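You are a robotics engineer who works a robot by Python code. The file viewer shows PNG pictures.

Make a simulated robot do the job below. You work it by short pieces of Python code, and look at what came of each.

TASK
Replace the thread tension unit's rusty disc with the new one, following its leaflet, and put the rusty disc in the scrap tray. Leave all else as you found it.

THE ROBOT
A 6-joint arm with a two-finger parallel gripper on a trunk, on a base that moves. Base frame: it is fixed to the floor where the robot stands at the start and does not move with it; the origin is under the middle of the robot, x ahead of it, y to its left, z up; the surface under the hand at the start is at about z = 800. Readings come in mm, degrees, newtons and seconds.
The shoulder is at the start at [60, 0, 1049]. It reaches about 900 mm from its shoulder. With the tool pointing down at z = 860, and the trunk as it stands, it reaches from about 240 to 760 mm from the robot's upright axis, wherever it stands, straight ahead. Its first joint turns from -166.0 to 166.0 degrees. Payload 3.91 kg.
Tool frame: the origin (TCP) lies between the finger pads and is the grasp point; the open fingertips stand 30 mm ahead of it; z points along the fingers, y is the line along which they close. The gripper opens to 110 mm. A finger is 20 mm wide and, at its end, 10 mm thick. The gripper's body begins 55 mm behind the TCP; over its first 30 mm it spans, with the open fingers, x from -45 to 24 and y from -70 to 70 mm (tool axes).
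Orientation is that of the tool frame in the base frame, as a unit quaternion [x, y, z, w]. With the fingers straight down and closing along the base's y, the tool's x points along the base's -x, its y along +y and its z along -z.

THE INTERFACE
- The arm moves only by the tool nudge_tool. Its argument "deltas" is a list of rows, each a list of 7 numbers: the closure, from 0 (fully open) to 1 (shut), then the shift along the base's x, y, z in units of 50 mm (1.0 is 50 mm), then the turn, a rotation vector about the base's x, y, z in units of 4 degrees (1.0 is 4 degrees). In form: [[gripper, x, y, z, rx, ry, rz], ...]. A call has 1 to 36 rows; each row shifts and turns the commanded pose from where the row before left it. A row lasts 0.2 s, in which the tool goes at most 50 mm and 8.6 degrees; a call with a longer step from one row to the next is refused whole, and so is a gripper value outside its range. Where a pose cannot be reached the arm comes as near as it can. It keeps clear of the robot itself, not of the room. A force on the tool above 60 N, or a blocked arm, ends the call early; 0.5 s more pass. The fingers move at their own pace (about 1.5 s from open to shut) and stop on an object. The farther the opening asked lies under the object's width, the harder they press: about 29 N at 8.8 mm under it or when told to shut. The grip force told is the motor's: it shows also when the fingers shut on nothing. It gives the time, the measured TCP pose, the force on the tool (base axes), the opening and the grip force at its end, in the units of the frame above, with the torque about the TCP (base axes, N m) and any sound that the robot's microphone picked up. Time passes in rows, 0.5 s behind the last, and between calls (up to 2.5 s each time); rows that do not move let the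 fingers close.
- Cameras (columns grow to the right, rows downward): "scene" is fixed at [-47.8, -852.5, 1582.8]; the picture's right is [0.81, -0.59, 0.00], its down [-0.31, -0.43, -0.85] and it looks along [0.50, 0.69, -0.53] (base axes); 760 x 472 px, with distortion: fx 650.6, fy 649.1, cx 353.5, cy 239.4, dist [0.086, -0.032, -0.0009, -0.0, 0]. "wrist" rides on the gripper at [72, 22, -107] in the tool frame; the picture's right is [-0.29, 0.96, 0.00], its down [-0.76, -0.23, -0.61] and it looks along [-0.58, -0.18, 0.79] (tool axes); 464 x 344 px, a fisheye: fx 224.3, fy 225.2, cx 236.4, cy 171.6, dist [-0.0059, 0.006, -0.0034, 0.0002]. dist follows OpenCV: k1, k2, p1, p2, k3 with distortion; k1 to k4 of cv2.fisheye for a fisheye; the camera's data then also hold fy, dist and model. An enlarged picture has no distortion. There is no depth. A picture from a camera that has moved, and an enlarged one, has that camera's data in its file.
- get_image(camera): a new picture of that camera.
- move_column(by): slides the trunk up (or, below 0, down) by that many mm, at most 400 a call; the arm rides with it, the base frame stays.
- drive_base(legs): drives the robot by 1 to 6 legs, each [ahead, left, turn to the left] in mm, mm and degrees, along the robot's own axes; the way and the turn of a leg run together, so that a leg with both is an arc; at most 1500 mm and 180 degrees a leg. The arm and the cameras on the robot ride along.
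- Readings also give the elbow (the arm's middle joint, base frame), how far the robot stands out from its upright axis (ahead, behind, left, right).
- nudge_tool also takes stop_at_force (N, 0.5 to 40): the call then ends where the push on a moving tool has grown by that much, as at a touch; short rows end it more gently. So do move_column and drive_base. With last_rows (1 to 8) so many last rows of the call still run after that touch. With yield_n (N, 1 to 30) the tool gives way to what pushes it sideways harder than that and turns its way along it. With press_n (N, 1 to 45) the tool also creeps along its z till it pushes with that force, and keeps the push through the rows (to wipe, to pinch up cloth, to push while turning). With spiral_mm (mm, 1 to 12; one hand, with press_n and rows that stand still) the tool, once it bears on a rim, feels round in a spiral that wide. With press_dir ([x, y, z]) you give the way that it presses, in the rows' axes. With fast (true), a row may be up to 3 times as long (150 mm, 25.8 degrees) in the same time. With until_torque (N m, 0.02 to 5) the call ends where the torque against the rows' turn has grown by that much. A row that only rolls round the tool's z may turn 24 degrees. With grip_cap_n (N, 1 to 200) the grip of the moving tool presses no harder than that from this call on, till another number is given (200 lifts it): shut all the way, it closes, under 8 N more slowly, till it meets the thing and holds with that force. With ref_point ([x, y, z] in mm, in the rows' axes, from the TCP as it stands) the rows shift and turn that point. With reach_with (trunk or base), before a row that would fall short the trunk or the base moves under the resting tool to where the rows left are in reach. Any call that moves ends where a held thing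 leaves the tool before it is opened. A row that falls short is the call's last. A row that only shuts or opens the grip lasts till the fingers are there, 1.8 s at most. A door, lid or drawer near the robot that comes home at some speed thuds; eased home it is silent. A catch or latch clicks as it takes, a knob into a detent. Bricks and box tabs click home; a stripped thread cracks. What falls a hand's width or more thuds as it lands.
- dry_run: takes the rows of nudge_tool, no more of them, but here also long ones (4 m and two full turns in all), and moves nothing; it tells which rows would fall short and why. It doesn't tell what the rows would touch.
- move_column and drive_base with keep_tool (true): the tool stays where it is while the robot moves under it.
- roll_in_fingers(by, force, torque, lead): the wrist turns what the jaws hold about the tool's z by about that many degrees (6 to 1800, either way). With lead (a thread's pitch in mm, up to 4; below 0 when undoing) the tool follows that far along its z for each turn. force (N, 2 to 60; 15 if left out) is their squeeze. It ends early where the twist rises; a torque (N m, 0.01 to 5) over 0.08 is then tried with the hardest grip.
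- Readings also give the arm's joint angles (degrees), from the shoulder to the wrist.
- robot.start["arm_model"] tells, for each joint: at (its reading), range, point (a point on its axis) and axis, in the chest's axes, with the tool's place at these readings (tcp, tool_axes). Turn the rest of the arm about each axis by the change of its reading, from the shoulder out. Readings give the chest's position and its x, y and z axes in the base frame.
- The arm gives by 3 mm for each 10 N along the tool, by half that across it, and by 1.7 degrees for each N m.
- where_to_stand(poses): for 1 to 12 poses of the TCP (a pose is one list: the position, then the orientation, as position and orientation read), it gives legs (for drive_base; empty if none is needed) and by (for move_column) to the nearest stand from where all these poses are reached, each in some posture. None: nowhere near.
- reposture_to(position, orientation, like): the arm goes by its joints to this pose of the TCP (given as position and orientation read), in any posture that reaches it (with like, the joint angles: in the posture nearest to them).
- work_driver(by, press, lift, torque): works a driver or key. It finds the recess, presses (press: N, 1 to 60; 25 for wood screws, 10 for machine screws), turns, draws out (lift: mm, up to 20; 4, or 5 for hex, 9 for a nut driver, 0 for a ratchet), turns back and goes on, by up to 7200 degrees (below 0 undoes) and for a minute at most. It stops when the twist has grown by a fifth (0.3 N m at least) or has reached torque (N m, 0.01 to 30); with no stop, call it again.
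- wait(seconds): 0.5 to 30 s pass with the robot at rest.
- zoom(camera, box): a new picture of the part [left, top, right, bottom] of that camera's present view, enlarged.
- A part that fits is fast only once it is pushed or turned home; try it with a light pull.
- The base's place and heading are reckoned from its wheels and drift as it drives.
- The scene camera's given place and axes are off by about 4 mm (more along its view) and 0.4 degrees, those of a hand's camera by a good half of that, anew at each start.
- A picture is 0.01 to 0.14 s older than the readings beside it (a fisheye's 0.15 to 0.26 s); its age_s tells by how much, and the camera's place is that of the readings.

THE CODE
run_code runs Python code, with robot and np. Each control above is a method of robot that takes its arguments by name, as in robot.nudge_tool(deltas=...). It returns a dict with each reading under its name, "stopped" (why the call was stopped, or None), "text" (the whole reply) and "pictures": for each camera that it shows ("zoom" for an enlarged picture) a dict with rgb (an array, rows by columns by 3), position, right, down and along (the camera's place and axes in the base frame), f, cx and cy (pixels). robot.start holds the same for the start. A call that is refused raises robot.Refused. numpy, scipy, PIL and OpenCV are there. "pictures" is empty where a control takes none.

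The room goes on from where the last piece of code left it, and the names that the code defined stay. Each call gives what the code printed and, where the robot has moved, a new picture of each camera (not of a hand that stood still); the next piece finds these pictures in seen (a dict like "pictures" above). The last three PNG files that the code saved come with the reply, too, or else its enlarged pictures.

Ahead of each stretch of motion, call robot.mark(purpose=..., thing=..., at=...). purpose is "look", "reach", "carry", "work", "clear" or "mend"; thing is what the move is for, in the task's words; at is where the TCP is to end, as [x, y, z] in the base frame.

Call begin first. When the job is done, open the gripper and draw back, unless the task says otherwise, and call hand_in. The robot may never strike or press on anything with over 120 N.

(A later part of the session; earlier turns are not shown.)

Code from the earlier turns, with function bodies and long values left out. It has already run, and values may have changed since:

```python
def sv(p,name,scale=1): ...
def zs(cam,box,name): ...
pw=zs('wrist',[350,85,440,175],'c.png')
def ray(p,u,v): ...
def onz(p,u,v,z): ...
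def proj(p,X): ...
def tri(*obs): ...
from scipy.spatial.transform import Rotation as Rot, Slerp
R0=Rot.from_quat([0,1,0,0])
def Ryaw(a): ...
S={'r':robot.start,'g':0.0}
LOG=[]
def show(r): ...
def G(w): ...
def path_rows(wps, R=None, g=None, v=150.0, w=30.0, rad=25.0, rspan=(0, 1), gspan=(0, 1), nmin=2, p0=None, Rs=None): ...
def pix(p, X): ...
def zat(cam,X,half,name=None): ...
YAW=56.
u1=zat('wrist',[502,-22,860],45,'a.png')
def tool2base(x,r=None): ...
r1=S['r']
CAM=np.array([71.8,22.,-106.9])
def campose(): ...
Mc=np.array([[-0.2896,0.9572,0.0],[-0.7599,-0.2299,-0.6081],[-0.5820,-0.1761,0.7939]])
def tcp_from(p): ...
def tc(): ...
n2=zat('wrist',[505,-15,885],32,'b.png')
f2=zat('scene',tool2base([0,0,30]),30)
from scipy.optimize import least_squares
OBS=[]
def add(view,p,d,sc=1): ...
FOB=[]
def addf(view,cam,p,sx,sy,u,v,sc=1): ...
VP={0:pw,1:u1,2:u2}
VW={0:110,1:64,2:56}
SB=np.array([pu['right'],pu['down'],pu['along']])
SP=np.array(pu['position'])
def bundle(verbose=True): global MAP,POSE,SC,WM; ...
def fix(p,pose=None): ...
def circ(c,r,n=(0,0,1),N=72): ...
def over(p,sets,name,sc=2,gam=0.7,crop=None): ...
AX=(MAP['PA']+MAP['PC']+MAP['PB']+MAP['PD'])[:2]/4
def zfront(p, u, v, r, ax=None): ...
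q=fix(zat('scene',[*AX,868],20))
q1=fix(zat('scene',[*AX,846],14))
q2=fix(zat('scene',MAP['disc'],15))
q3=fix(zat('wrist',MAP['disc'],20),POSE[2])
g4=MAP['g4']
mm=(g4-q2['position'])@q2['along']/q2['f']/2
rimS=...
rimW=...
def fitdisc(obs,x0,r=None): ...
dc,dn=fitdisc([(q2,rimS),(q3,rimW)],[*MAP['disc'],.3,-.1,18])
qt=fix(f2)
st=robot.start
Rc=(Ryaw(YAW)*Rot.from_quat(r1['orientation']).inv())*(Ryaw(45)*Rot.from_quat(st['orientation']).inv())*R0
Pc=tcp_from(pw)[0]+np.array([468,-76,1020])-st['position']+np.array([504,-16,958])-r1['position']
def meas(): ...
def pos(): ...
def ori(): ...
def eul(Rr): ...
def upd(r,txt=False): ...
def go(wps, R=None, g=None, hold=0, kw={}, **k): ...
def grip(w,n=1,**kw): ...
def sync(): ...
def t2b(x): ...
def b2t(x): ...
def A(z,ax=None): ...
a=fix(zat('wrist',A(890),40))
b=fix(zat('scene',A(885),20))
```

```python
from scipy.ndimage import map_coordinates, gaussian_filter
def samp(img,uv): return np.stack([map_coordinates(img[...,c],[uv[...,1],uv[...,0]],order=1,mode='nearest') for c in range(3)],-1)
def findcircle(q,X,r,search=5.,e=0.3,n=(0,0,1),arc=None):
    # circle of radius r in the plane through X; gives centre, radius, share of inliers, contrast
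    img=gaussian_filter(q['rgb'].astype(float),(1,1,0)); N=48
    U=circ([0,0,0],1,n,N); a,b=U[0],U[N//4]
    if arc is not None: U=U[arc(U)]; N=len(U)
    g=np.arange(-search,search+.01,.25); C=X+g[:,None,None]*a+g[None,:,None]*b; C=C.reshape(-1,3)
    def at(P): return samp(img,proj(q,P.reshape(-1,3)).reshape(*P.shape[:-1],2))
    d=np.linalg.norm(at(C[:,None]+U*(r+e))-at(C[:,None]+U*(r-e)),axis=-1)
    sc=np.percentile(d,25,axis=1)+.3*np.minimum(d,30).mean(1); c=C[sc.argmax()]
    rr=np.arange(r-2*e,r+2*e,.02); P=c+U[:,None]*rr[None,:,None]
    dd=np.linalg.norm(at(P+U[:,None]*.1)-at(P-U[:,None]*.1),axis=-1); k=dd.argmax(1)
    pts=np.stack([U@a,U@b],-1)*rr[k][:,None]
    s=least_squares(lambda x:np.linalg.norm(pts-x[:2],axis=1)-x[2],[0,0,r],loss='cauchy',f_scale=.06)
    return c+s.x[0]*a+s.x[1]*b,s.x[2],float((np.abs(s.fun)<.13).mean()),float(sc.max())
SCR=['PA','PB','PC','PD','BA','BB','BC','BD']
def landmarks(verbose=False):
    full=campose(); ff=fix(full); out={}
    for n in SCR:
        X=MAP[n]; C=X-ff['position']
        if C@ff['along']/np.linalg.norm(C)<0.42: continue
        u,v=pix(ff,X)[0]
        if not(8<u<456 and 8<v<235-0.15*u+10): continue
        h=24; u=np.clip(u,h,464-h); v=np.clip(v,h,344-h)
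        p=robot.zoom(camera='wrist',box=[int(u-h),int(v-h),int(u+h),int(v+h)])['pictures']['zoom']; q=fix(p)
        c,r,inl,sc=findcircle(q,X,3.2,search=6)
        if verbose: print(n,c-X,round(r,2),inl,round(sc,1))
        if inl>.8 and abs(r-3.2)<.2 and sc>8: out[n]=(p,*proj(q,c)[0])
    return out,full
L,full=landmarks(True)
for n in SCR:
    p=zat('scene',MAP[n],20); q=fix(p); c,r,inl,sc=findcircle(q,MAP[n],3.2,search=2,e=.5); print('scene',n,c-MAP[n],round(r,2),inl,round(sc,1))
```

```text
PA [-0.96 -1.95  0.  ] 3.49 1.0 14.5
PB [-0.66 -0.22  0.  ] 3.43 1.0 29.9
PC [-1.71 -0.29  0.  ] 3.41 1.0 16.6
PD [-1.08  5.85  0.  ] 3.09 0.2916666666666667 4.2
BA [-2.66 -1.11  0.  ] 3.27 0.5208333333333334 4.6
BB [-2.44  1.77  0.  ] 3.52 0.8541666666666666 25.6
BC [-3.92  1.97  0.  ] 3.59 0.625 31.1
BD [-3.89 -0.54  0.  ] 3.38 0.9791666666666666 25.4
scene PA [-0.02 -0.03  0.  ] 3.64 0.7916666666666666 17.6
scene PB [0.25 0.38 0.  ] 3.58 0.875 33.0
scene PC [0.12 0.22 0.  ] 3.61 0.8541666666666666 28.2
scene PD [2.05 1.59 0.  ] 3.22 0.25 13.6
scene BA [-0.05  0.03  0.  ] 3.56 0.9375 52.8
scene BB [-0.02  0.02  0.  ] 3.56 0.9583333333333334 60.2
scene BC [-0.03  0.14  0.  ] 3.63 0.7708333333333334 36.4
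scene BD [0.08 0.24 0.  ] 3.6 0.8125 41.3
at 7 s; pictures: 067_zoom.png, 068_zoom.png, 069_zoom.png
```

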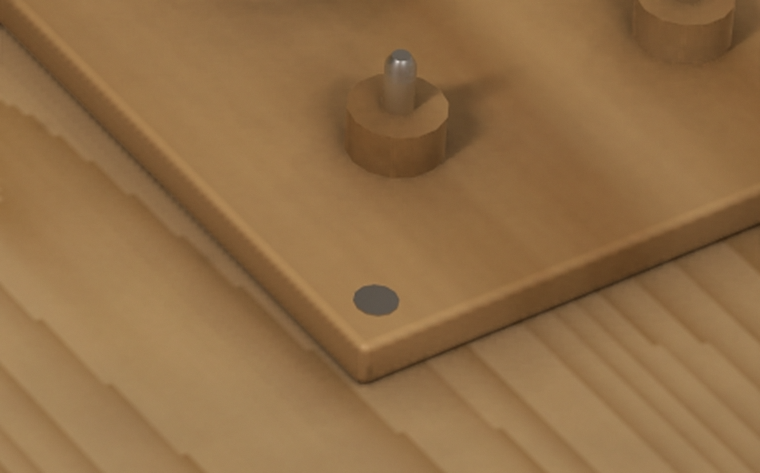

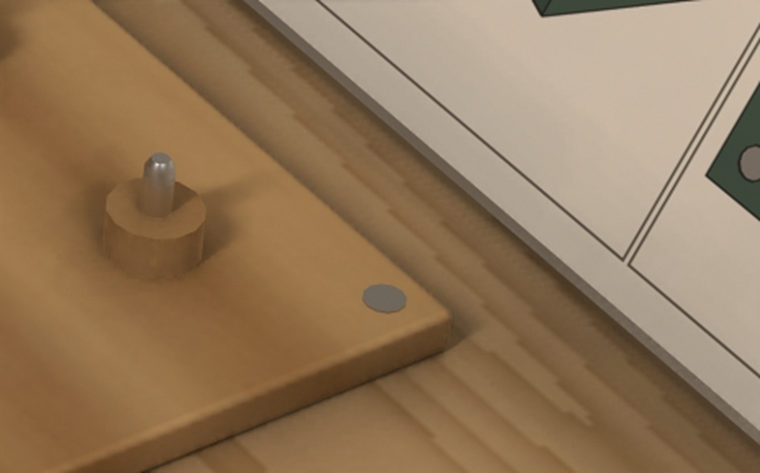

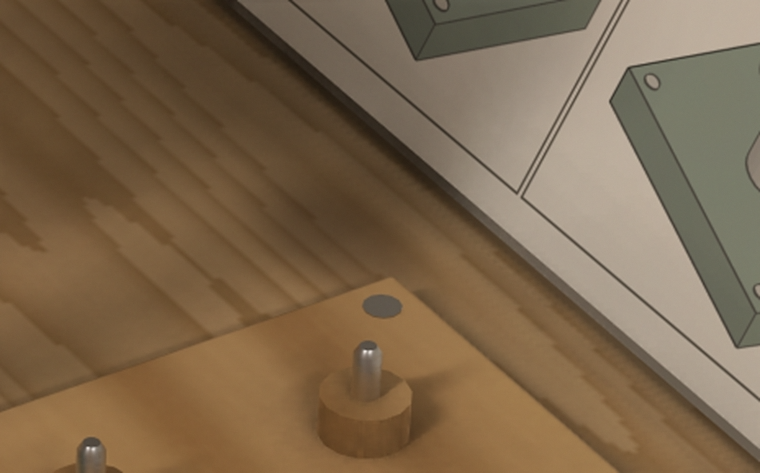

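```python
def landmarks(verbose=False):
    full=campose(); ff=fix(full); out={}
    for n in SCR:
        X=MAP[n]; C=X-ff['position']
        if C@ff['along']/np.linalg.norm(C)<0.42: continue
        u,v=pix(ff,X)[0]
        if not(6<u<458 and 6<v<235-0.15*u+10): continue
        h=26; u=np.clip(u,h,464-h); v=np.clip(v,h,344-h)
        try: p=robot.zoom(camera='wrist',box=[int(u-h),int(v-h),int(u+h),int(v+h)])['pictures']['zoom']
        except robot.Refused as ex: print(n,ex); continue
        q=fix(p)
        c,r,inl,sc=findcircle(q,X,3.5,search=6)
        if verbose: print(n,c-X,round(r,2),inl,round(sc,1))
        if inl>.8 and abs(r-3.48)<.17 and sc>8: out[n]=(p,*proj(q,c)[0])
    return out,full
L,full=landmarks(True)
for n,(p,u,v) in L.items(): OBS.append((3,p,n,u,v))
add(3,a,dict(nut=(467,479.5)),2)
addf(3,'w',a,1,-1,53,310,2); addf(3,'w',a,-1,-1,168,560,2); addf(3,'w',a,1,1,779,101,2)
addf(3,'s',b,1,1,373,548,1.5); addf(3,'s',b,1,-1,793,541,1.5)
VP[3]=full; VW[3]=44
import inspect
def bundle(verbose=True):
    global MAP,SC,WM,POSE
    names=sorted({o[2] for o in OBS}); views=sorted(VP)
    X0={n:MAP[n] if n in MAP else tri(*[(o[1],o[3],o[4]) for o in OBS if o[2]==n])[0] for n in names}
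    T0={v:tcp_from(VP[v]) for v in views}
    def unpack(x):
        sc=(SP+x[0:3], SB@Rot.from_rotvec(x[3:6],degrees=True).as_matrix().T)
        wm=(CAM+x[6:9], Mc@Rot.from_rotvec(x[9:12],degrees=True).as_matrix().T)
        i=12; po={}
        for v in views:
            po[v]=(T0[v][0]+x[i:i+3],Rot.from_rotvec(x[i+3:i+6],degrees=True)*T0[v][1],VW[v]+x[i+6]); i+=7
        return sc,wm,po,{n:X0[n]+x[i+3*j:i+3*j+3] for j,n in enumerate(names)}
    def pr(p,C): return np.array([p['cx']+p['f']*C[0]/C[2],p['cy']+p['f']*C[1]/C[2]])
    def res(x):
        sc,wm,po,mp=unpack(x); out=[]; Rm={v:po[v][1].as_matrix() for v in views}
        for v,p,n,u,vv in OBS:
            C=sc[1]@(mp[n]-sc[0]) if v=='s' else wm[1]@(Rm[v].T@(mp[n]-po[v][0])-wm[0])
            out+=list((pr(p,C)-[u,vv])/0.45)
        for v,c,p,sx,sy,u,vv in FOB:
            Xt=np.array([10*sx,sy*po[v][2]/2,30])
            C=wm[1]@(Xt-wm[0]) if c=='w' else sc[1]@(po[v][0]+Rm[v]@Xt-sc[0])
            out+=list((pr(p,C)-[u,vv])/1.2)
        out+=list(x[0:3]/5)+list(x[3:6]/.4)+list(x[6:9]/2.5)+list(x[9:12]/.25)
        for k,v in enumerate(views): y=x[12+7*k:19+7*k]; out+=list(y[:3]/.9)+list(y[3:6]/.15)+[y[6]/4]
        for grp in (['PA','PB','PC','PD'],['BA','BB','BC','BD'],['g1','g2','g3','g4','g5','g6']):
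            zz=np.array([mp[n][2] for n in grp]); out+=list((zz-zz.mean())/.05)
        out+=list((mp['nut'][:2]-(mp['PA']+mp['PC'])[:2]/2)/.15)
        return np.array(out)
    s=least_squares(res,np.zeros(12+7*len(views)+3*len(names)),loss='soft_l1',f_scale=2)
    SC,WM,POSE,MAP=unpack(s.x)
    if verbose:
        print('scene',s.x[:6],'wrist',s.x[6:12])
        for k,v in enumerate(views): print(v,s.x[12+7*k:19+7*k],POSE[v][0],eul(POSE[v][1]))
        for n in names: print(n,MAP[n])
        rr=res(s.x); n=2*len(OBS); print('rms px',np.sqrt((rr[:n]**2).mean())*.45,'fing',rr[n:n+2*len(FOB)]*1.2)
        for o,e in zip(OBS,rr[:n].reshape(-1,2)*.45):
            if np.abs(e).max()>1.2: print(o[0],o[2],e)
bundle()
t,Rr,_=POSE[3]; print('nut top in tool',Rr.inv().apply(MAP['nut']-t))
print(np.linalg.norm(MAP['PA']-MAP['PB']),np.linalg.norm(MAP['PC']-MAP['PB']),np.linalg.norm(MAP['BA']-MAP['BB']),np.linalg.norm(MAP['BC']-MAP['BB']))
sv(full,'a.png')
```

```text
PA [-0.96 -1.93  0.  ] 3.48 1.0 30.1
PB [-0.66 -0.25  0.  ] 3.43 1.0 47.7
PC [-1.72 -0.3   0.  ] 3.41 0.9791666666666666 21.4
PD [4.01 3.98 0.  ] 3.11 0.375 4.2
BA [-2.8  -1.06  0.  ] 3.33 0.4166666666666667 4.5
BB [-2.44  1.8   0.  ] 3.55 0.875 30.2
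BC [-3.93  2.    0.  ] 3.57 0.6875 38.3
BD [-3.84 -0.43  0.  ] 3.39 0.875 28.3
scene [  0.5  -10.27   3.43   0.49  -0.23   0.35] wrist [-0.59 -0.13 -0.13  0.09 -0.16  0.06]
0 [-0.02 -0.78  0.02 -0.09  0.01 -0.1   1.12] [ 323.37 -311.42 1127.02] [-0.1   0.02 -0.1 ]
1 [-0.22  0.23 -0.8  -0.01  0.06  0.02  3.47] [ 470.1   -77.95 1018.65] [44.98  0.34  0.12]
2 [-0.11  0.17 -0.68  0.07 -0.01 -0.03  1.16] [501.   -15.52 956.96] [55.77 -0.47 -0.09]
3 [ 0.33  0.58  1.71 -0.02  0.01 -0.06  1.08] [510.23 -14.85 908.15] [55.7  -0.11 -0.23]
BA [602.21 -22.33 807.22]
BB [ 584.84 -196.56  807.23]
BC [ 688.84 -206.94  807.23]
BD [706.07 -32.81 807.23]
PA [476.56  35.52 813.16]
PB [467.22 -58.52 813.14]
PC [541.33 -65.88 813.15]
PD [550.66  28.43 813.15]
disc [ 637.82 -119.47  816.54]
g1 [623.26 -53.9  825.1 ]
g2 [679.25 -59.43 825.1 ]
g3 [ 617.51 -111.78  825.1 ]
g4 [ 673.38 -117.44  825.1 ]
g5 [ 611.75 -170.    825.11]
g6 [ 667.66 -175.51  825.1 ]
nut [508.94 -15.12 895.28]
rms px 0.2662336542750281 fing [ 1.38  0.27 -0.16  0.72  0.57 -0.87  1.17  1.04 -0.2  -1.6   0.62 -1.33
 -0.39 -0.58 -2.69  0.61  3.04 -0.71  0.8   1.82 -0.58  0.75  0.08 -2.18
  1.32  4.32 -0.14  0.17  0.21 -2.64  2.68 -2.69]
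nut top in tool [ 0.91  0.97 12.87]
94.50698649611633 74.47710986562045 175.0960585170165 104.51997111305845
at 7 s; pictures: a.png
```

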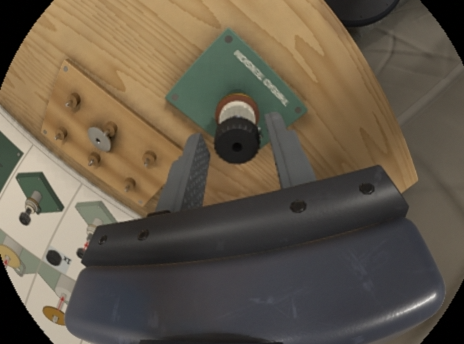

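```python
def bundle(verbose=True):
    global MAP,SC,WM,POSE,FX,AX
    names=sorted({o[2] for o in OBS}); views=sorted(VP)
    X0={n:MAP[n] if n in MAP else tri(*[(o[1],o[3],o[4]) for o in OBS if o[2]==n])[0] for n in names}
    T0={v:tcp_from(VP[v]) for v in views}
    def unpack(x):
        sc=(SP+x[0:3], SB@Rot.from_rotvec(x[3:6],degrees=True).as_matrix().T)
        wm=(CAM+x[6:9], Mc@Rot.from_rotvec(x[9:12],degrees=True).as_matrix().T)
        i=12; po={}
        for v in views:
            po[v]=(T0[v][0]+x[i:i+3],Rot.from_rotvec(x[i+3:i+6],degrees=True)*T0[v][1],VW[v]+x[i+6]); i+=7
        return sc,wm,po,{n:X0[n]+x[i+3*j:i+3*j+3] for j,n in enumerate(names)}
    def pr(p,C): return np.array([p['cx']+p['f']*C[0]/C[2],p['cy']+p['f']*C[1]/C[2]])
    def res(x):
        sc,wm,po,mp=unpack(x); out=[]; Rm={v:po[v][1].as_matrix() for v in views}
        for v,p,n,u,vv in OBS:
            C=sc[1]@(mp[n]-sc[0]) if v=='s' else wm[1]@(Rm[v].T@(mp[n]-po[v][0])-wm[0])
            out+=list((pr(p,C)-[u,vv])/0.45)
        for v,c,p,sx,sy,u,vv in FOB:
            Xt=np.array([(10+x[-1])*sx,sy*po[v][2]/2,30])
            C=wm[1]@(Xt-wm[0]) if c=='w' else sc[1]@(po[v][0]+Rm[v]@Xt-sc[0])
            out+=list((pr(p,C)-[u,vv])/1.0)
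        out+=list(x[0:3]/5)+list(x[3:6]/.4)+list(x[6:9]/2.5)+list(x[9:12]/.25)+[x[-1]/.5]
        for k,v in enumerate(views): y=x[12+7*k:19+7*k]; out+=list(y[:3]/.9)+list(y[3:6]/.1)+[y[6]/4]
        for grp in (['PA','PB','PC','PD'],['BA','BB','BC','BD'],['g1','g2','g3','g4','g5','g6']):
            zz=np.array([mp[n][2] for n in grp]); out+=list((zz-zz.mean())/.05)
        out+=list((mp['nut'][:2]-(mp['PA']+mp['PC'])[:2]/2)/.15)
        for m,n,d in (('PA','PB',94),('PB','PC',74),('BA','BB',174),('BB','BC',104),('BC','BD',174)): out.append((np.linalg.norm(mp[m]-mp[n])-d)/.2)
        return np.array(out)
    s=least_squares(res,np.zeros(13+7*len(views)+3*len(names)),loss='soft_l1',f_scale=2)
    SC,WM,POSE,MAP=unpack(s.x); FX=10+s.x[-1]; AX=(MAP['nut'][:2]+(MAP['PA']+MAP['PC'])[:2]/2)/2
    if verbose:
        print('scene',s.x[:6],'wrist',s.x[6:12],'FX',FX)
        for k,v in enumerate(views): print(v,s.x[12+7*k:19+7*k],POSE[v][0],eul(POSE[v][1]))
        print({n:MAP[n].round(2).tolist() for n in names})
        rr=res(s.x); n=2*len(OBS); print('rms px',np.sqrt((rr[:n]**2).mean())*.45,'fing',rr[n:n+2*len(FOB)])
bundle()
t,Rr,_=POSE[3]; print('nut top in tool',Rr.inv().apply(MAP['nut']-t))
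LOC=[]
def locate(verbose=False,extra={}):
    L,full=landmarks(verbose); L.update(extra); t0,Rr0=tcp_from(full)
    def res(x):
        Rm=(Rot.from_rotvec(x[3:],degrees=True)*Rr0).as_matrix(); out=[]
        for n,(p,u,v) in L.items():
            C=WM[1]@(Rm.T@(MAP[n]-t0-x[:3])-WM[0]); C/=np.linalg.norm(C)
            d=np.array([(u-p['cx'])/p['f'],(v-p['cy'])/p['f'],1]); d/=np.linalg.norm(d); out+=list((C-d)/.0004)
        return np.r_[out,x[:3]/1.,x[3:]/.1]
    s=least_squares(res,np.zeros(6),loss='soft_l1',f_scale=2); sd=np.sqrt(np.diag(np.linalg.inv(s.jac.T@s.jac)))
    S['t']=t0+s.x[:3]; S['Rt']=Rot.from_rotvec(s.x[3:],degrees=True)*Rr0; S['L']=L; S['full']=full
    LOC.append((S['t'],S['Rt'],S['P'].copy(),S['R'],t0,np.array(S['r']['position']),L,full))
    print('located',S['t'],eul(S['Rt']),'minus cmd',S['t']-S['P'],'sd',sd[:3],list(L),'res',np.abs(s.fun[:-6]).max().round(1) if L else None)
def W(X,half):
    p=zat('wrist',X,half); return fix(p,(pos(),ori()))
def Sc(X,half): return fix(zat('scene',X,half))
locate()
```

```text
scene [ 2.03 -4.79  0.58  0.48 -0.21  0.24] wrist [-1.46 -0.12  0.66  0.09 -0.11  0.19] FX 9.538917119812066
0 [ 0.43  0.19 -0.28 -0.03  0.02 -0.01  1.26] [ 323.82 -310.45 1126.72] [-0.02  0.02 -0.05]
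1 [-0.38  0.22 -0.84 -0.01  0.03  0.02  3.06] [ 469.95  -77.96 1018.62] [44.98  0.31  0.12]
2 [-0.23 -0.29 -0.4   0.06 -0.02 -0.02  0.85] [500.87 -15.99 957.24] [55.78 -0.48 -0.11]
3 [ 0.12  0.02  2.26 -0.01 -0.02 -0.05  0.78] [510.01 -15.4  908.7 ] [55.71 -0.13 -0.22]
{'BA': [601.63, -22.89, 808.16], 'BB': [584.05, -196.08, 808.16], 'BC': [687.48, -206.63, 808.17], 'BD': [704.87, -33.49, 808.16], 'PA': [476.83, 34.95, 814.05], 'PB': [467.36, -58.53, 814.03], 'PC': [541.03, -66.01, 814.05], 'PD': [550.47, 27.71, 814.04], 'disc': [636.9, -119.51, 817.4], 'g1': [622.53, -54.27, 825.92], 'g2': [678.2, -59.9, 825.91], 'g3': [616.72, -111.81, 825.91], 'g4': [672.27, -117.56, 825.91], 'g5': [610.89, -169.71, 825.92], 'g6': [666.48, -175.3, 825.91], 'nut': [508.92, -15.44, 895.74]}
rms px 0.27539523688129364 fing [ 1.09 -0.16 -0.33  0.73  0.98  0.02  0.21 -1.21 -0.17 -1.26  0.91 -0.42
 -0.24 -0.29 -0.4  -0.11  0.39  0.16  0.66  1.32 -0.69  0.63  0.67 -0.93
 -0.06  0.46 -0.12  0.79  0.25 -2.8   2.38 -3.3 ]
nut top in tool [ 0.62  0.94 12.96]
located [510.03 -15.48 908.87] [55.73 -0.1  -0.17] minus cmd [ 0.58 -0.39  0.87] sd [0.1  0.17 0.18] ['PA', 'PB', 'PC', 'BD'] res 0.5
at 7 s; pictures: 085_zoom.png, 086_zoom.png, 087_zoom.png
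```

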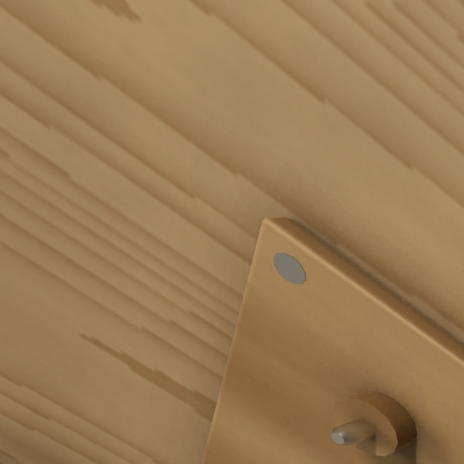

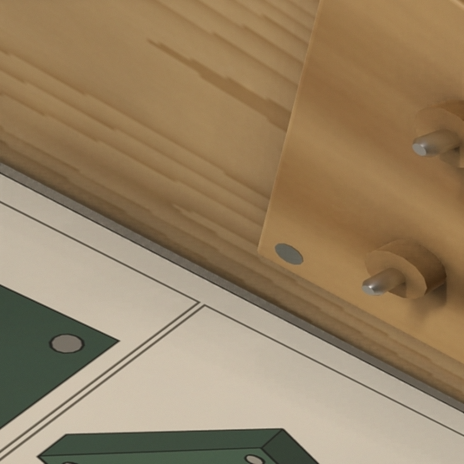

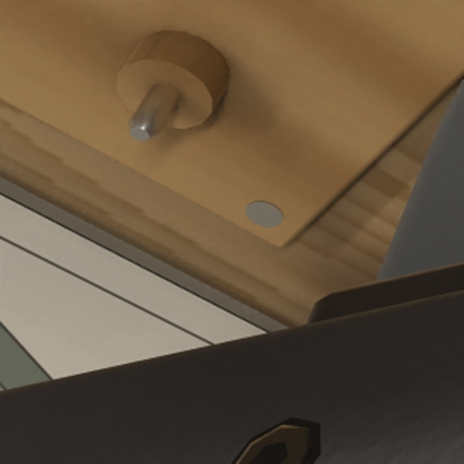

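```python
NUT0=MAP['nut'].copy()
robot.mark(purpose='work',thing='thumb nut (unscrew it)',at=[509,-15.5,915])
def rel(d,**k): return go([S['P']+np.array(d,float)],**k)
rel([-1.05,0,-0.4],g=G(38))
r=robot.roll_in_fingers(by=-360,force=15,lead=-1.0); upd(r)
locate()
b=Sc(A(885),20); print(findcircle(b,A(896.5),3.3,search=4,e=.4)); over(b,[circ(NUT0,13)],'b.png',sc=1.5)
a=W(A(890),40); over(a,[circ(NUT0,13)],'a.png')
```

```text
t 7.7 read [509.5, -15.8, 906.9] cam [509.19 -15.7  907.63] [55.73 -0.2  -0.34] | cmd [508.39 -15.09 907.6 ] [56.  0. -0.] 
   F [-0.4, -0.3, 0.0] T [0.0, 0.01, -0.03] w 36.8 gf 0.0 stop None
t 24.2 read [509.3, -15.5, 910.1] cam [509.65 -15.62 909.22] [56.1  -0.24 -0.02] | cmd [508.39 -15.09 907.6 ] [56.  0. -0.] 
   F [0.2, 0.5, 0.0] T [-0.01, 0.0, -0.01] w 44.8 gf 0.1 stop None
   > mean force: [-0.3, 1.04, -1.4]
   > fingers rolled: -360.0
   > strokes: 4
located [509.62 -15.86 908.94] [56.03 -0.13 -0.01] minus cmd [ 1.23 -0.77  1.34] sd [0.1  0.17 0.18] ['PA', 'PB', 'PC', 'BD'] res 0.5
(array([509.36, -15.06, 896.5 ]), np.float64(3.350119629040414), 0.9583333333333334, 31.69195180971936)
at 24 s; pictures: scene, wrist, b.png, a.png
```

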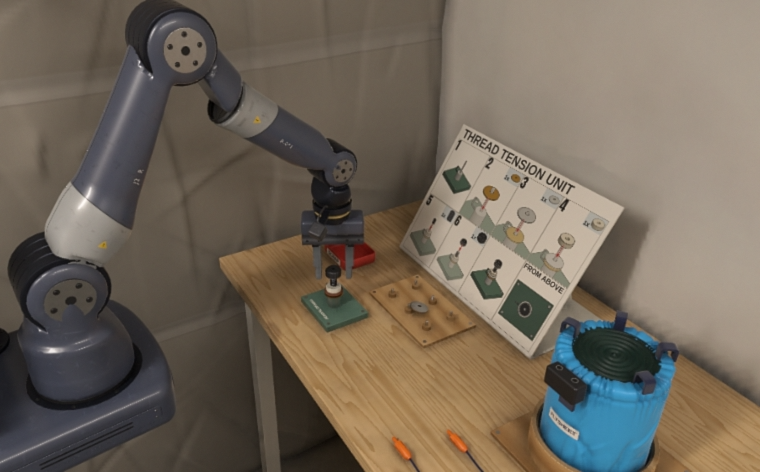

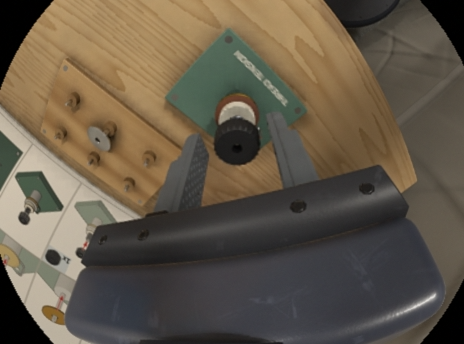

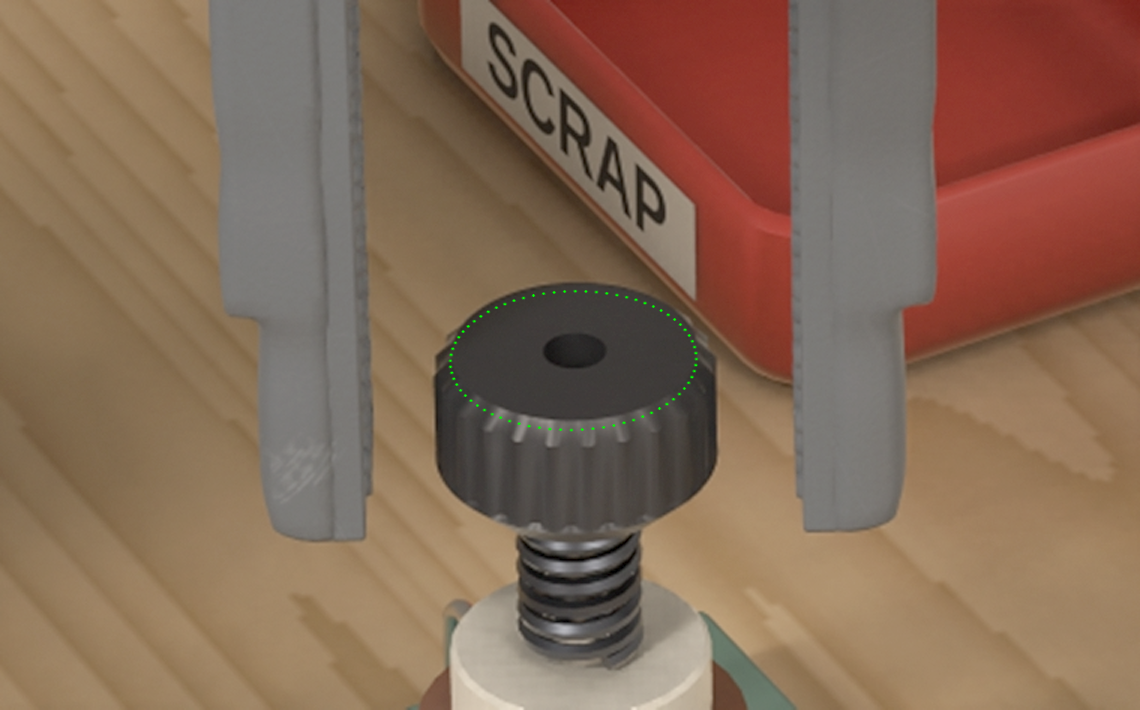

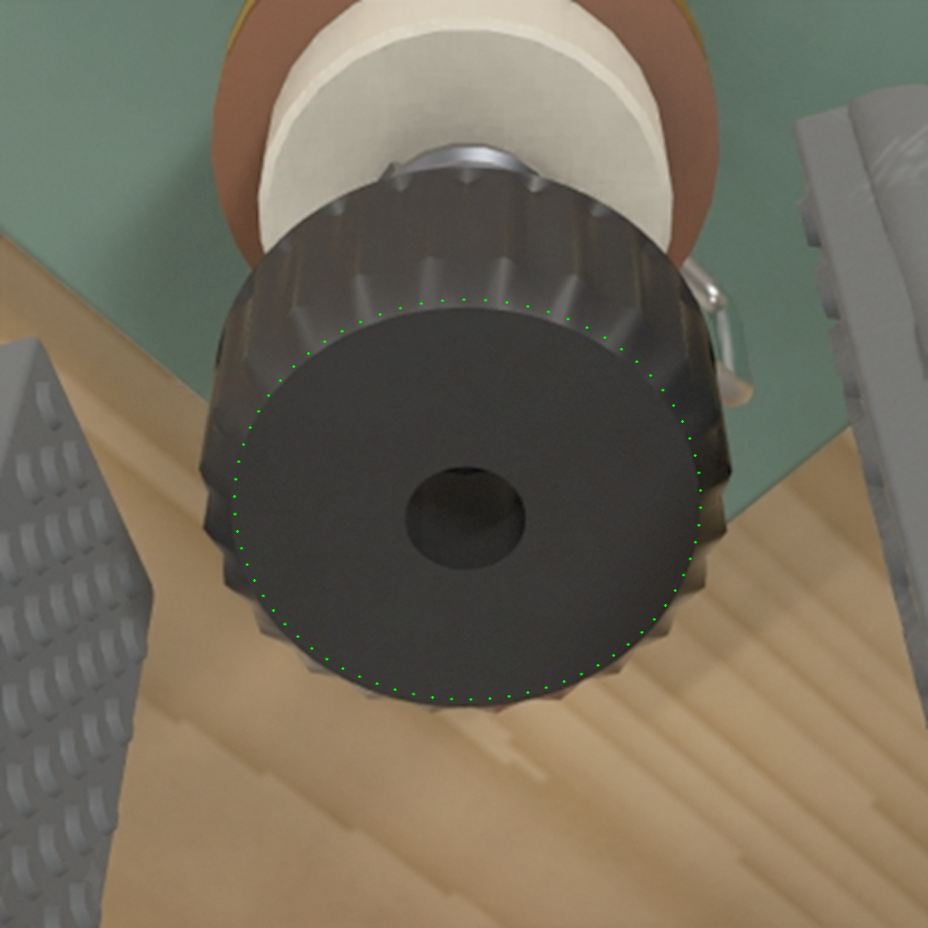

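```python
r=robot.roll_in_fingers(by=-1800,force=15,lead=-1.0); upd(r)
locate()
b=Sc(A(888),20); over(b,[circ(NUT0,13)],'b.png',sc=1.5)
a=W(t2b([0,0,18]),42); over(a,[circ(t2b([0,0,12.2]),13)],'a.png')
```

```text
t 72.3 read [510.1, -15.4, 917.4] cam [510.   -15.25 916.29] [146.61   0.62   0.36] | cmd [508.39 -15.09 907.6 ] [56.  0. -0.] 
   F [0.4, -0.5, 0.4] T [-0.02, -0.01, 0.03] w 28.9 gf 14.2 stop it has come off its thread and is still held
   > fingers rolled: -1170.0
   > strokes: 8
   > stopped: it has come off its thread and is still held
located [508.58 -15.25 916.67] [146.69   0.62   0.42] minus cmd [ 0.19 -0.16  9.07] sd [0.18 0.19 0.18] ['PB', 'PC', 'PD', 'BA'] res 1.2
at 72 s; pictures: scene, wrist, b.png, a.png
```

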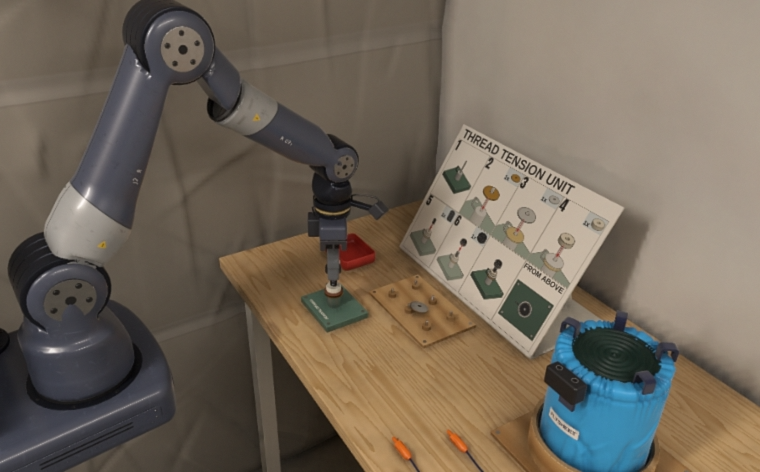

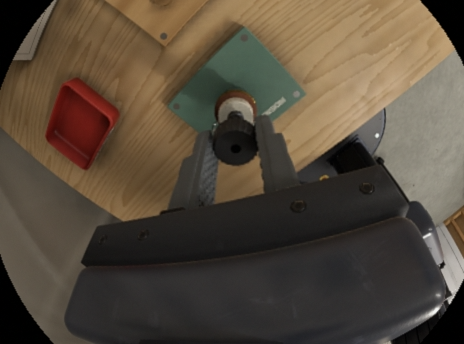

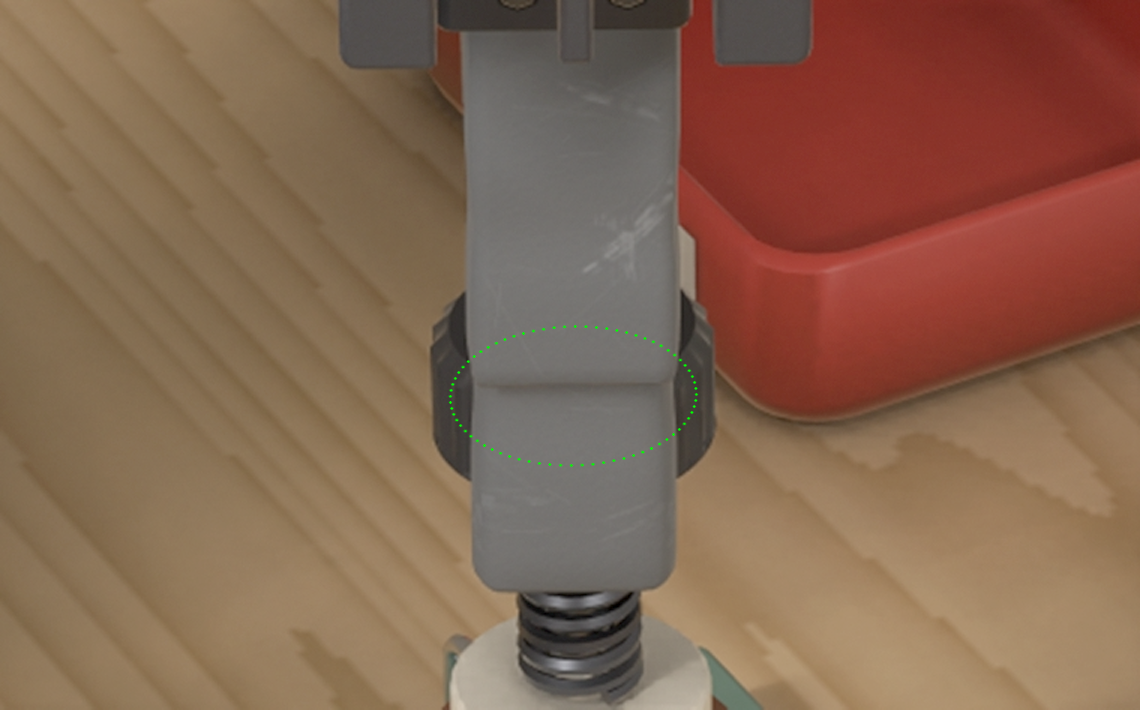

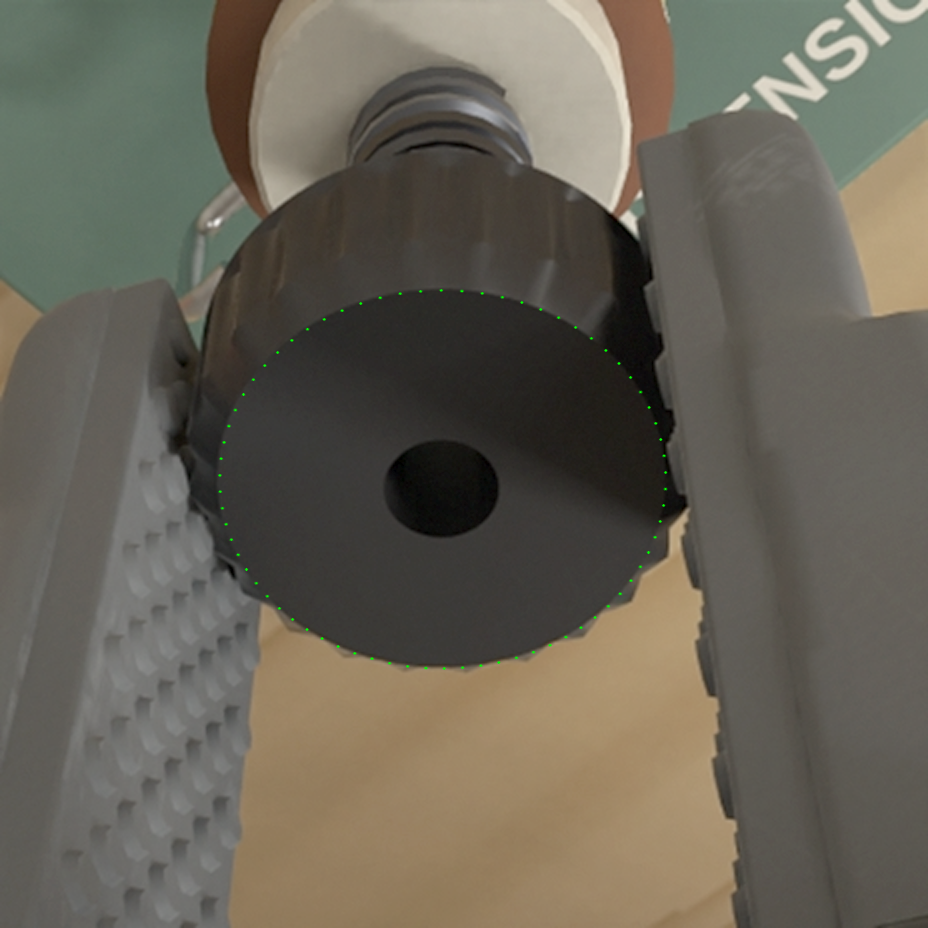

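```python
tr=W([645,125,815],50); over(tr,[np.array([[x,y,822] for x in (606,645,686) for y in (78,125,172)])],'c.png')
sync(); S['g']=1.0
g1=MAP['g1']
robot.mark(purpose='carry',thing='thumb nut, to a free peg',at=[622.5,-54.3,844])
go([A(945),A(935,(AX*.3+g1[:2]*.7)),A(890,g1),A(859,g1)],Ryaw(YAW),v=110,w=55,rad=[16,30,22],rspan=(.08,.85),kw=dict(grip_cap_n=15))
locate()
a=W(t2b([0,0,20]),45); over(a,[circ(t2b([0,0,12.2]),13),circ(A(816,g1),8)],'a.png')
b=Sc(A(832,g1),20); over(b,[circ(t2b([0,0,12.2]),13),circ(A(816,g1),8)],'b.png',sc=1.5)
print('nut bottom - peg',t2b([0,0,28.2])-g1)
```

```text
Traceback (most recent call last):
  File "code19", line 6, in <module>
    go([A(945),A(935,(AX*.3+g1[:2]*.7)),A(890,g1),A(859,g1)],Ryaw(YAW),v=110,w=55,rad=[16,30,22],rspan=(.08,.85),kw=dict(grip_cap_n=15))
    ~~^^^^^^^^^^^^^^^^^^^^^^^^^^^^^^^^^^^^^^^^^^^^^^^^^^^^^^^^^^^^^^^^^^^^^^^^^^^^^^^^^^^^^^^^^^^^^^^^^^^^^^^^^^^^^^^^^^^^^^^^^^^^^^^^^^
  File "code13", line 23, in go
    r=robot.nudge_tool(deltas=rows,**kw); S['g']=rows[-1][0]; S['P']=np.array(wps[-1],float)
Refused: row 4 steps farther than a row can; nothing moved
at 72 s; pictures: scene, wrist, c.png
```

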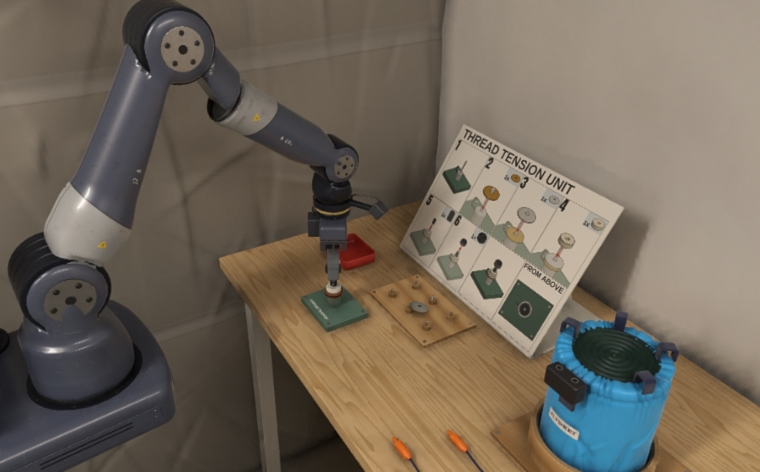

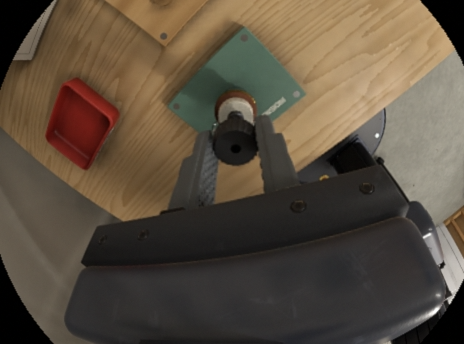

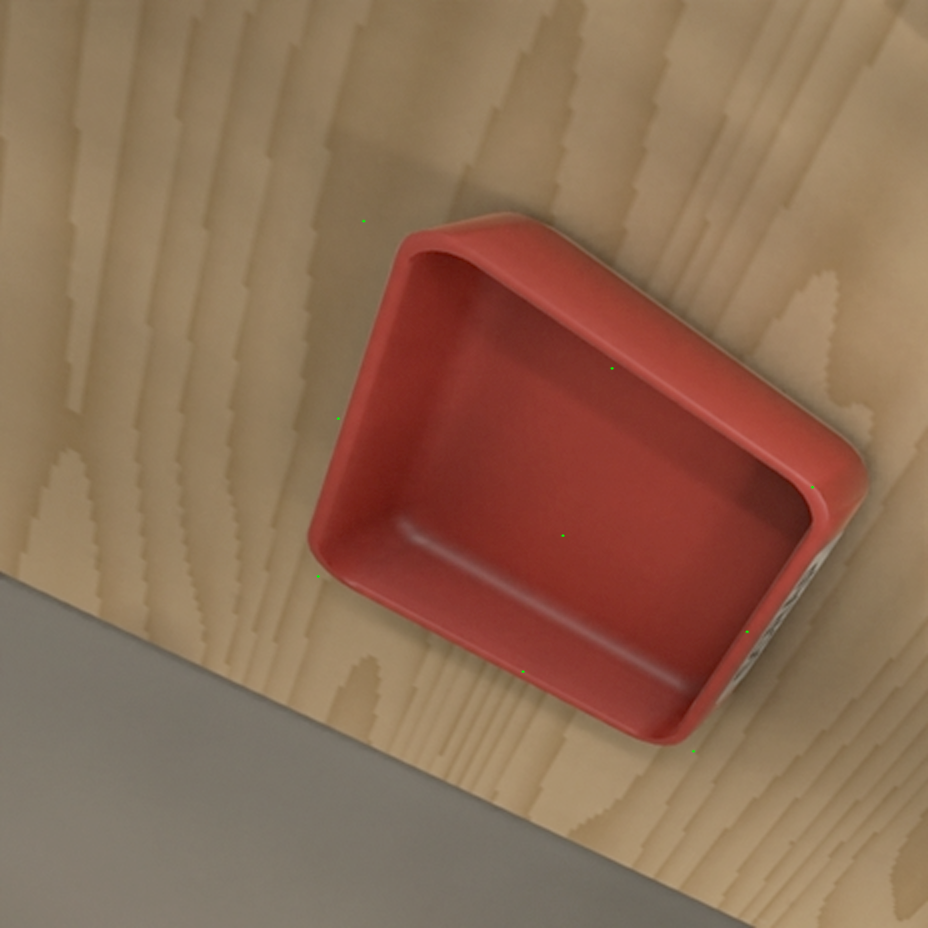

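```python
go([A(945),A(935,(AX*.3+g1[:2]*.7)),A(890,g1),A(859,g1)],Ryaw(YAW),v=110,w=40,rad=[16,30,22],rspan=(.06,.9),kw=dict(grip_cap_n=15))
locate()
a=W(t2b([0,0,20]),45); over(a,[circ(t2b([0,0,12.2]),13),circ(A(816,g1),8)],'a.png')
b=Sc(A(832,g1),20); over(b,[circ(t2b([0,0,12.2]),13),circ(A(816,g1),8)],'b.png',sc=1.5)
c=Sc(A(870),16); over(c,[],'c.png',sc=1.5); stud_pic=c
print('nut bottom - peg',t2b([0,0,28.2])-g1)
```

```text
t 76.3 read [623.5, -54.3, 859.9] cam [623.1  -53.6  859.51] [56.31  0.02  0.03] | cmd [622.53 -54.27 859.  ] [56.  0. -0.] 
   F [0.7, 0.4, -0.4] T [0.02, 0.0, -0.01] w 28.9 gf 14.0 stop None
located [623.37 -55.47 861.01] [56.17  0.05  0.06] minus cmd [ 0.84 -1.2   2.01] sd [0.1  0.09 0.1 ] ['PC', 'PD', 'BA', 'BC'] res 0.9
nut bottom - peg [ 0.81 -1.17  6.89]
at 76 s; pictures: scene, wrist, a.png, b.png, c.png
```

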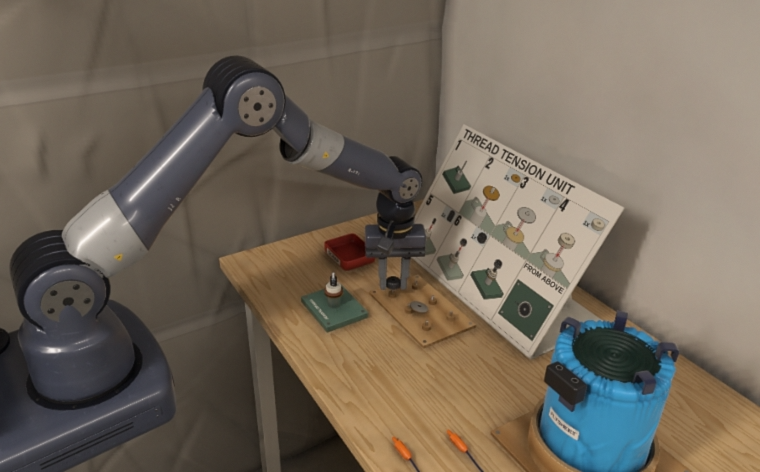

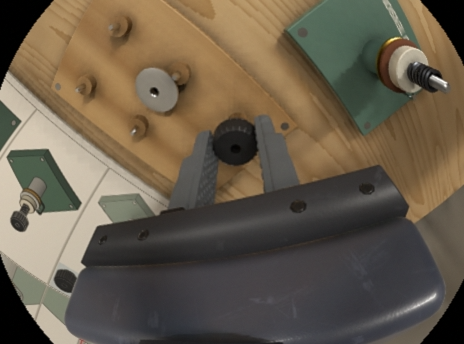

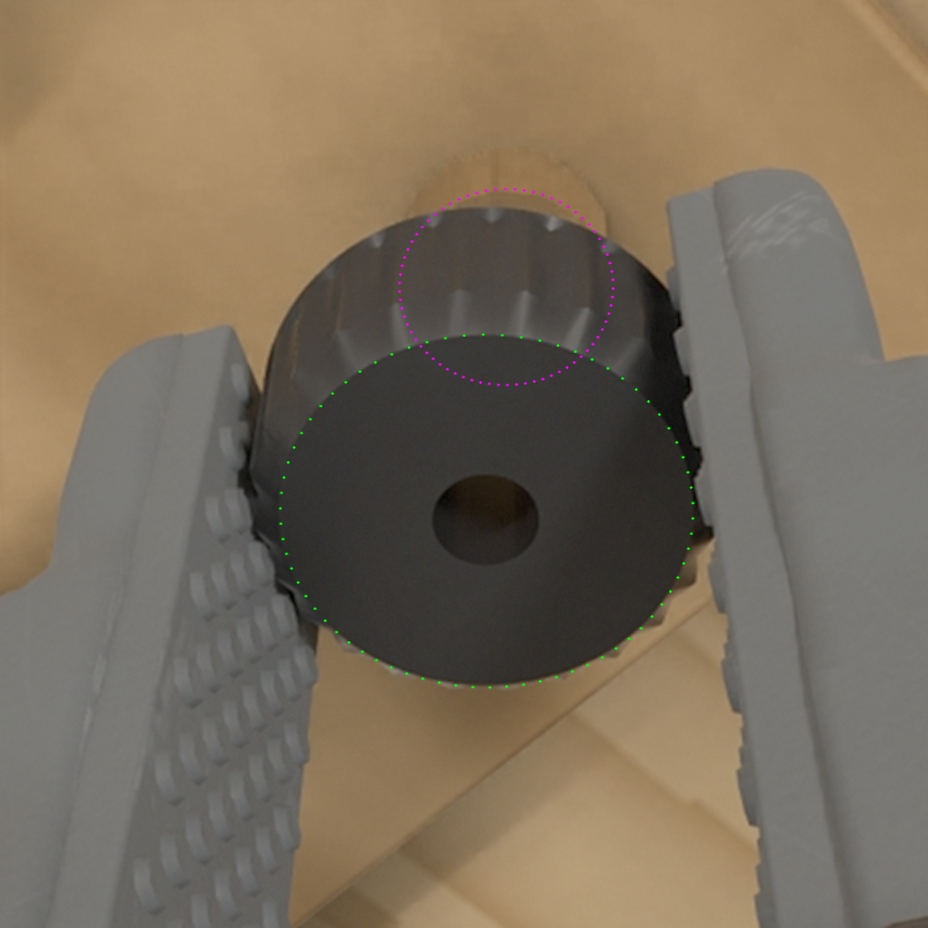

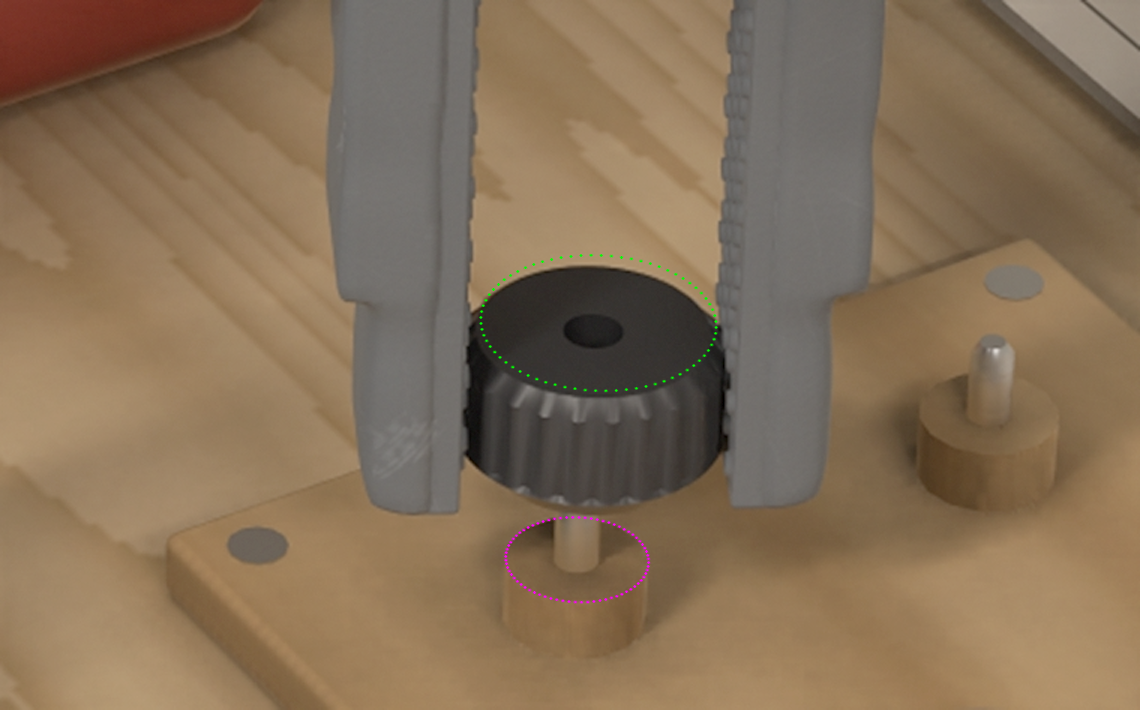

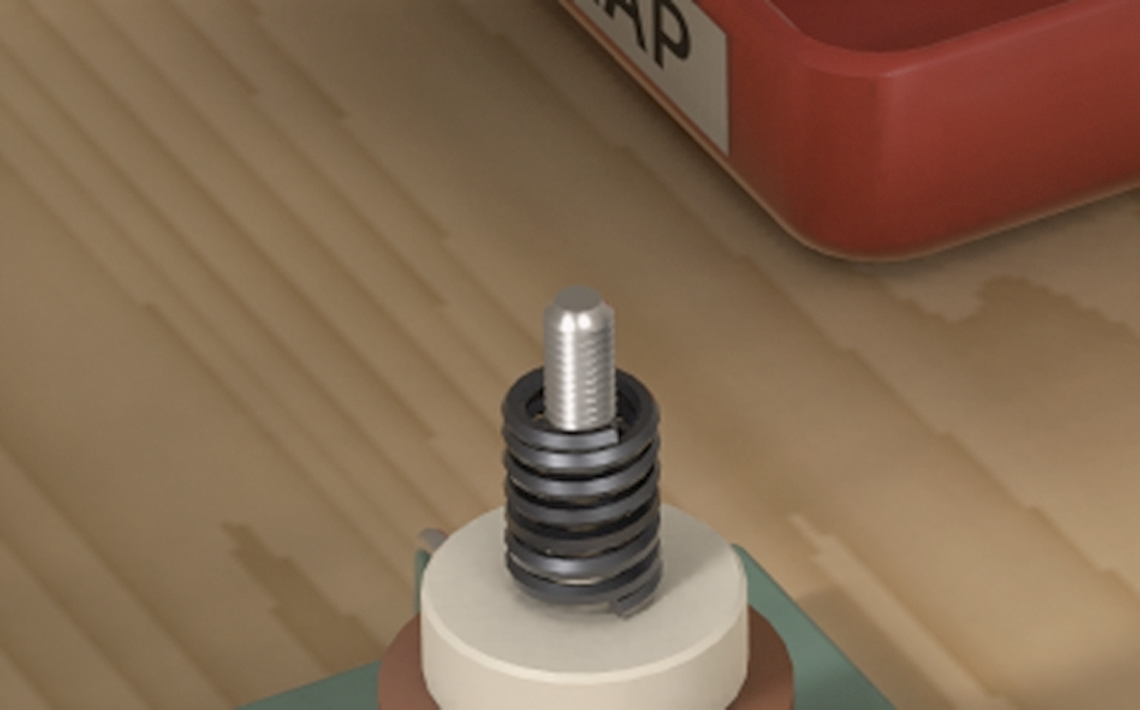

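```python
pa=zat('wrist',[640,-135,818],62); qa=fix(pa,(pos(),ori())); over(qa,[np.array([MAP[k] for k in ('g3','g4','g5','g6','disc')])],'a.png')
pb_=zat('wrist',A(868),42); qb=fix(pb_,(pos(),ori())); over(qb,[np.array([A(z) for z in range(860,892,2)])],'b.png')
pd4=zat('wrist',MAP['disc'],32); qd=fix(pd4,(pos(),ori())); over(qd,[np.array([MAP[k] for k in ('g3','disc')])],'c.png')
print(zfront(c,578/1.5,298/1.5,0),'spring top',zfront(c,580/1.5,403/1.5,0))
landmarks(True);
```

```text
(np.float64(888.47), -0.2) spring top (np.float64(877.61), -0.18)
PA [-0.07 -5.29  0.  ] 3.58 0.22916666666666666 18.1
PC [-0.03  1.29  0.  ] 3.48 1.0 41.2
PD [-0.3   0.23  0.  ] 3.54 0.9583333333333334 26.8
BA [-0.59  1.05  0.  ] 3.48 1.0 71.1
BC [-0.91  2.96  0.  ] 3.55 0.7916666666666666 38.6
BD [3.14 5.02 0.  ] 3.37 0.25 5.3
at 76 s; pictures: a.png, b.png, c.png
```

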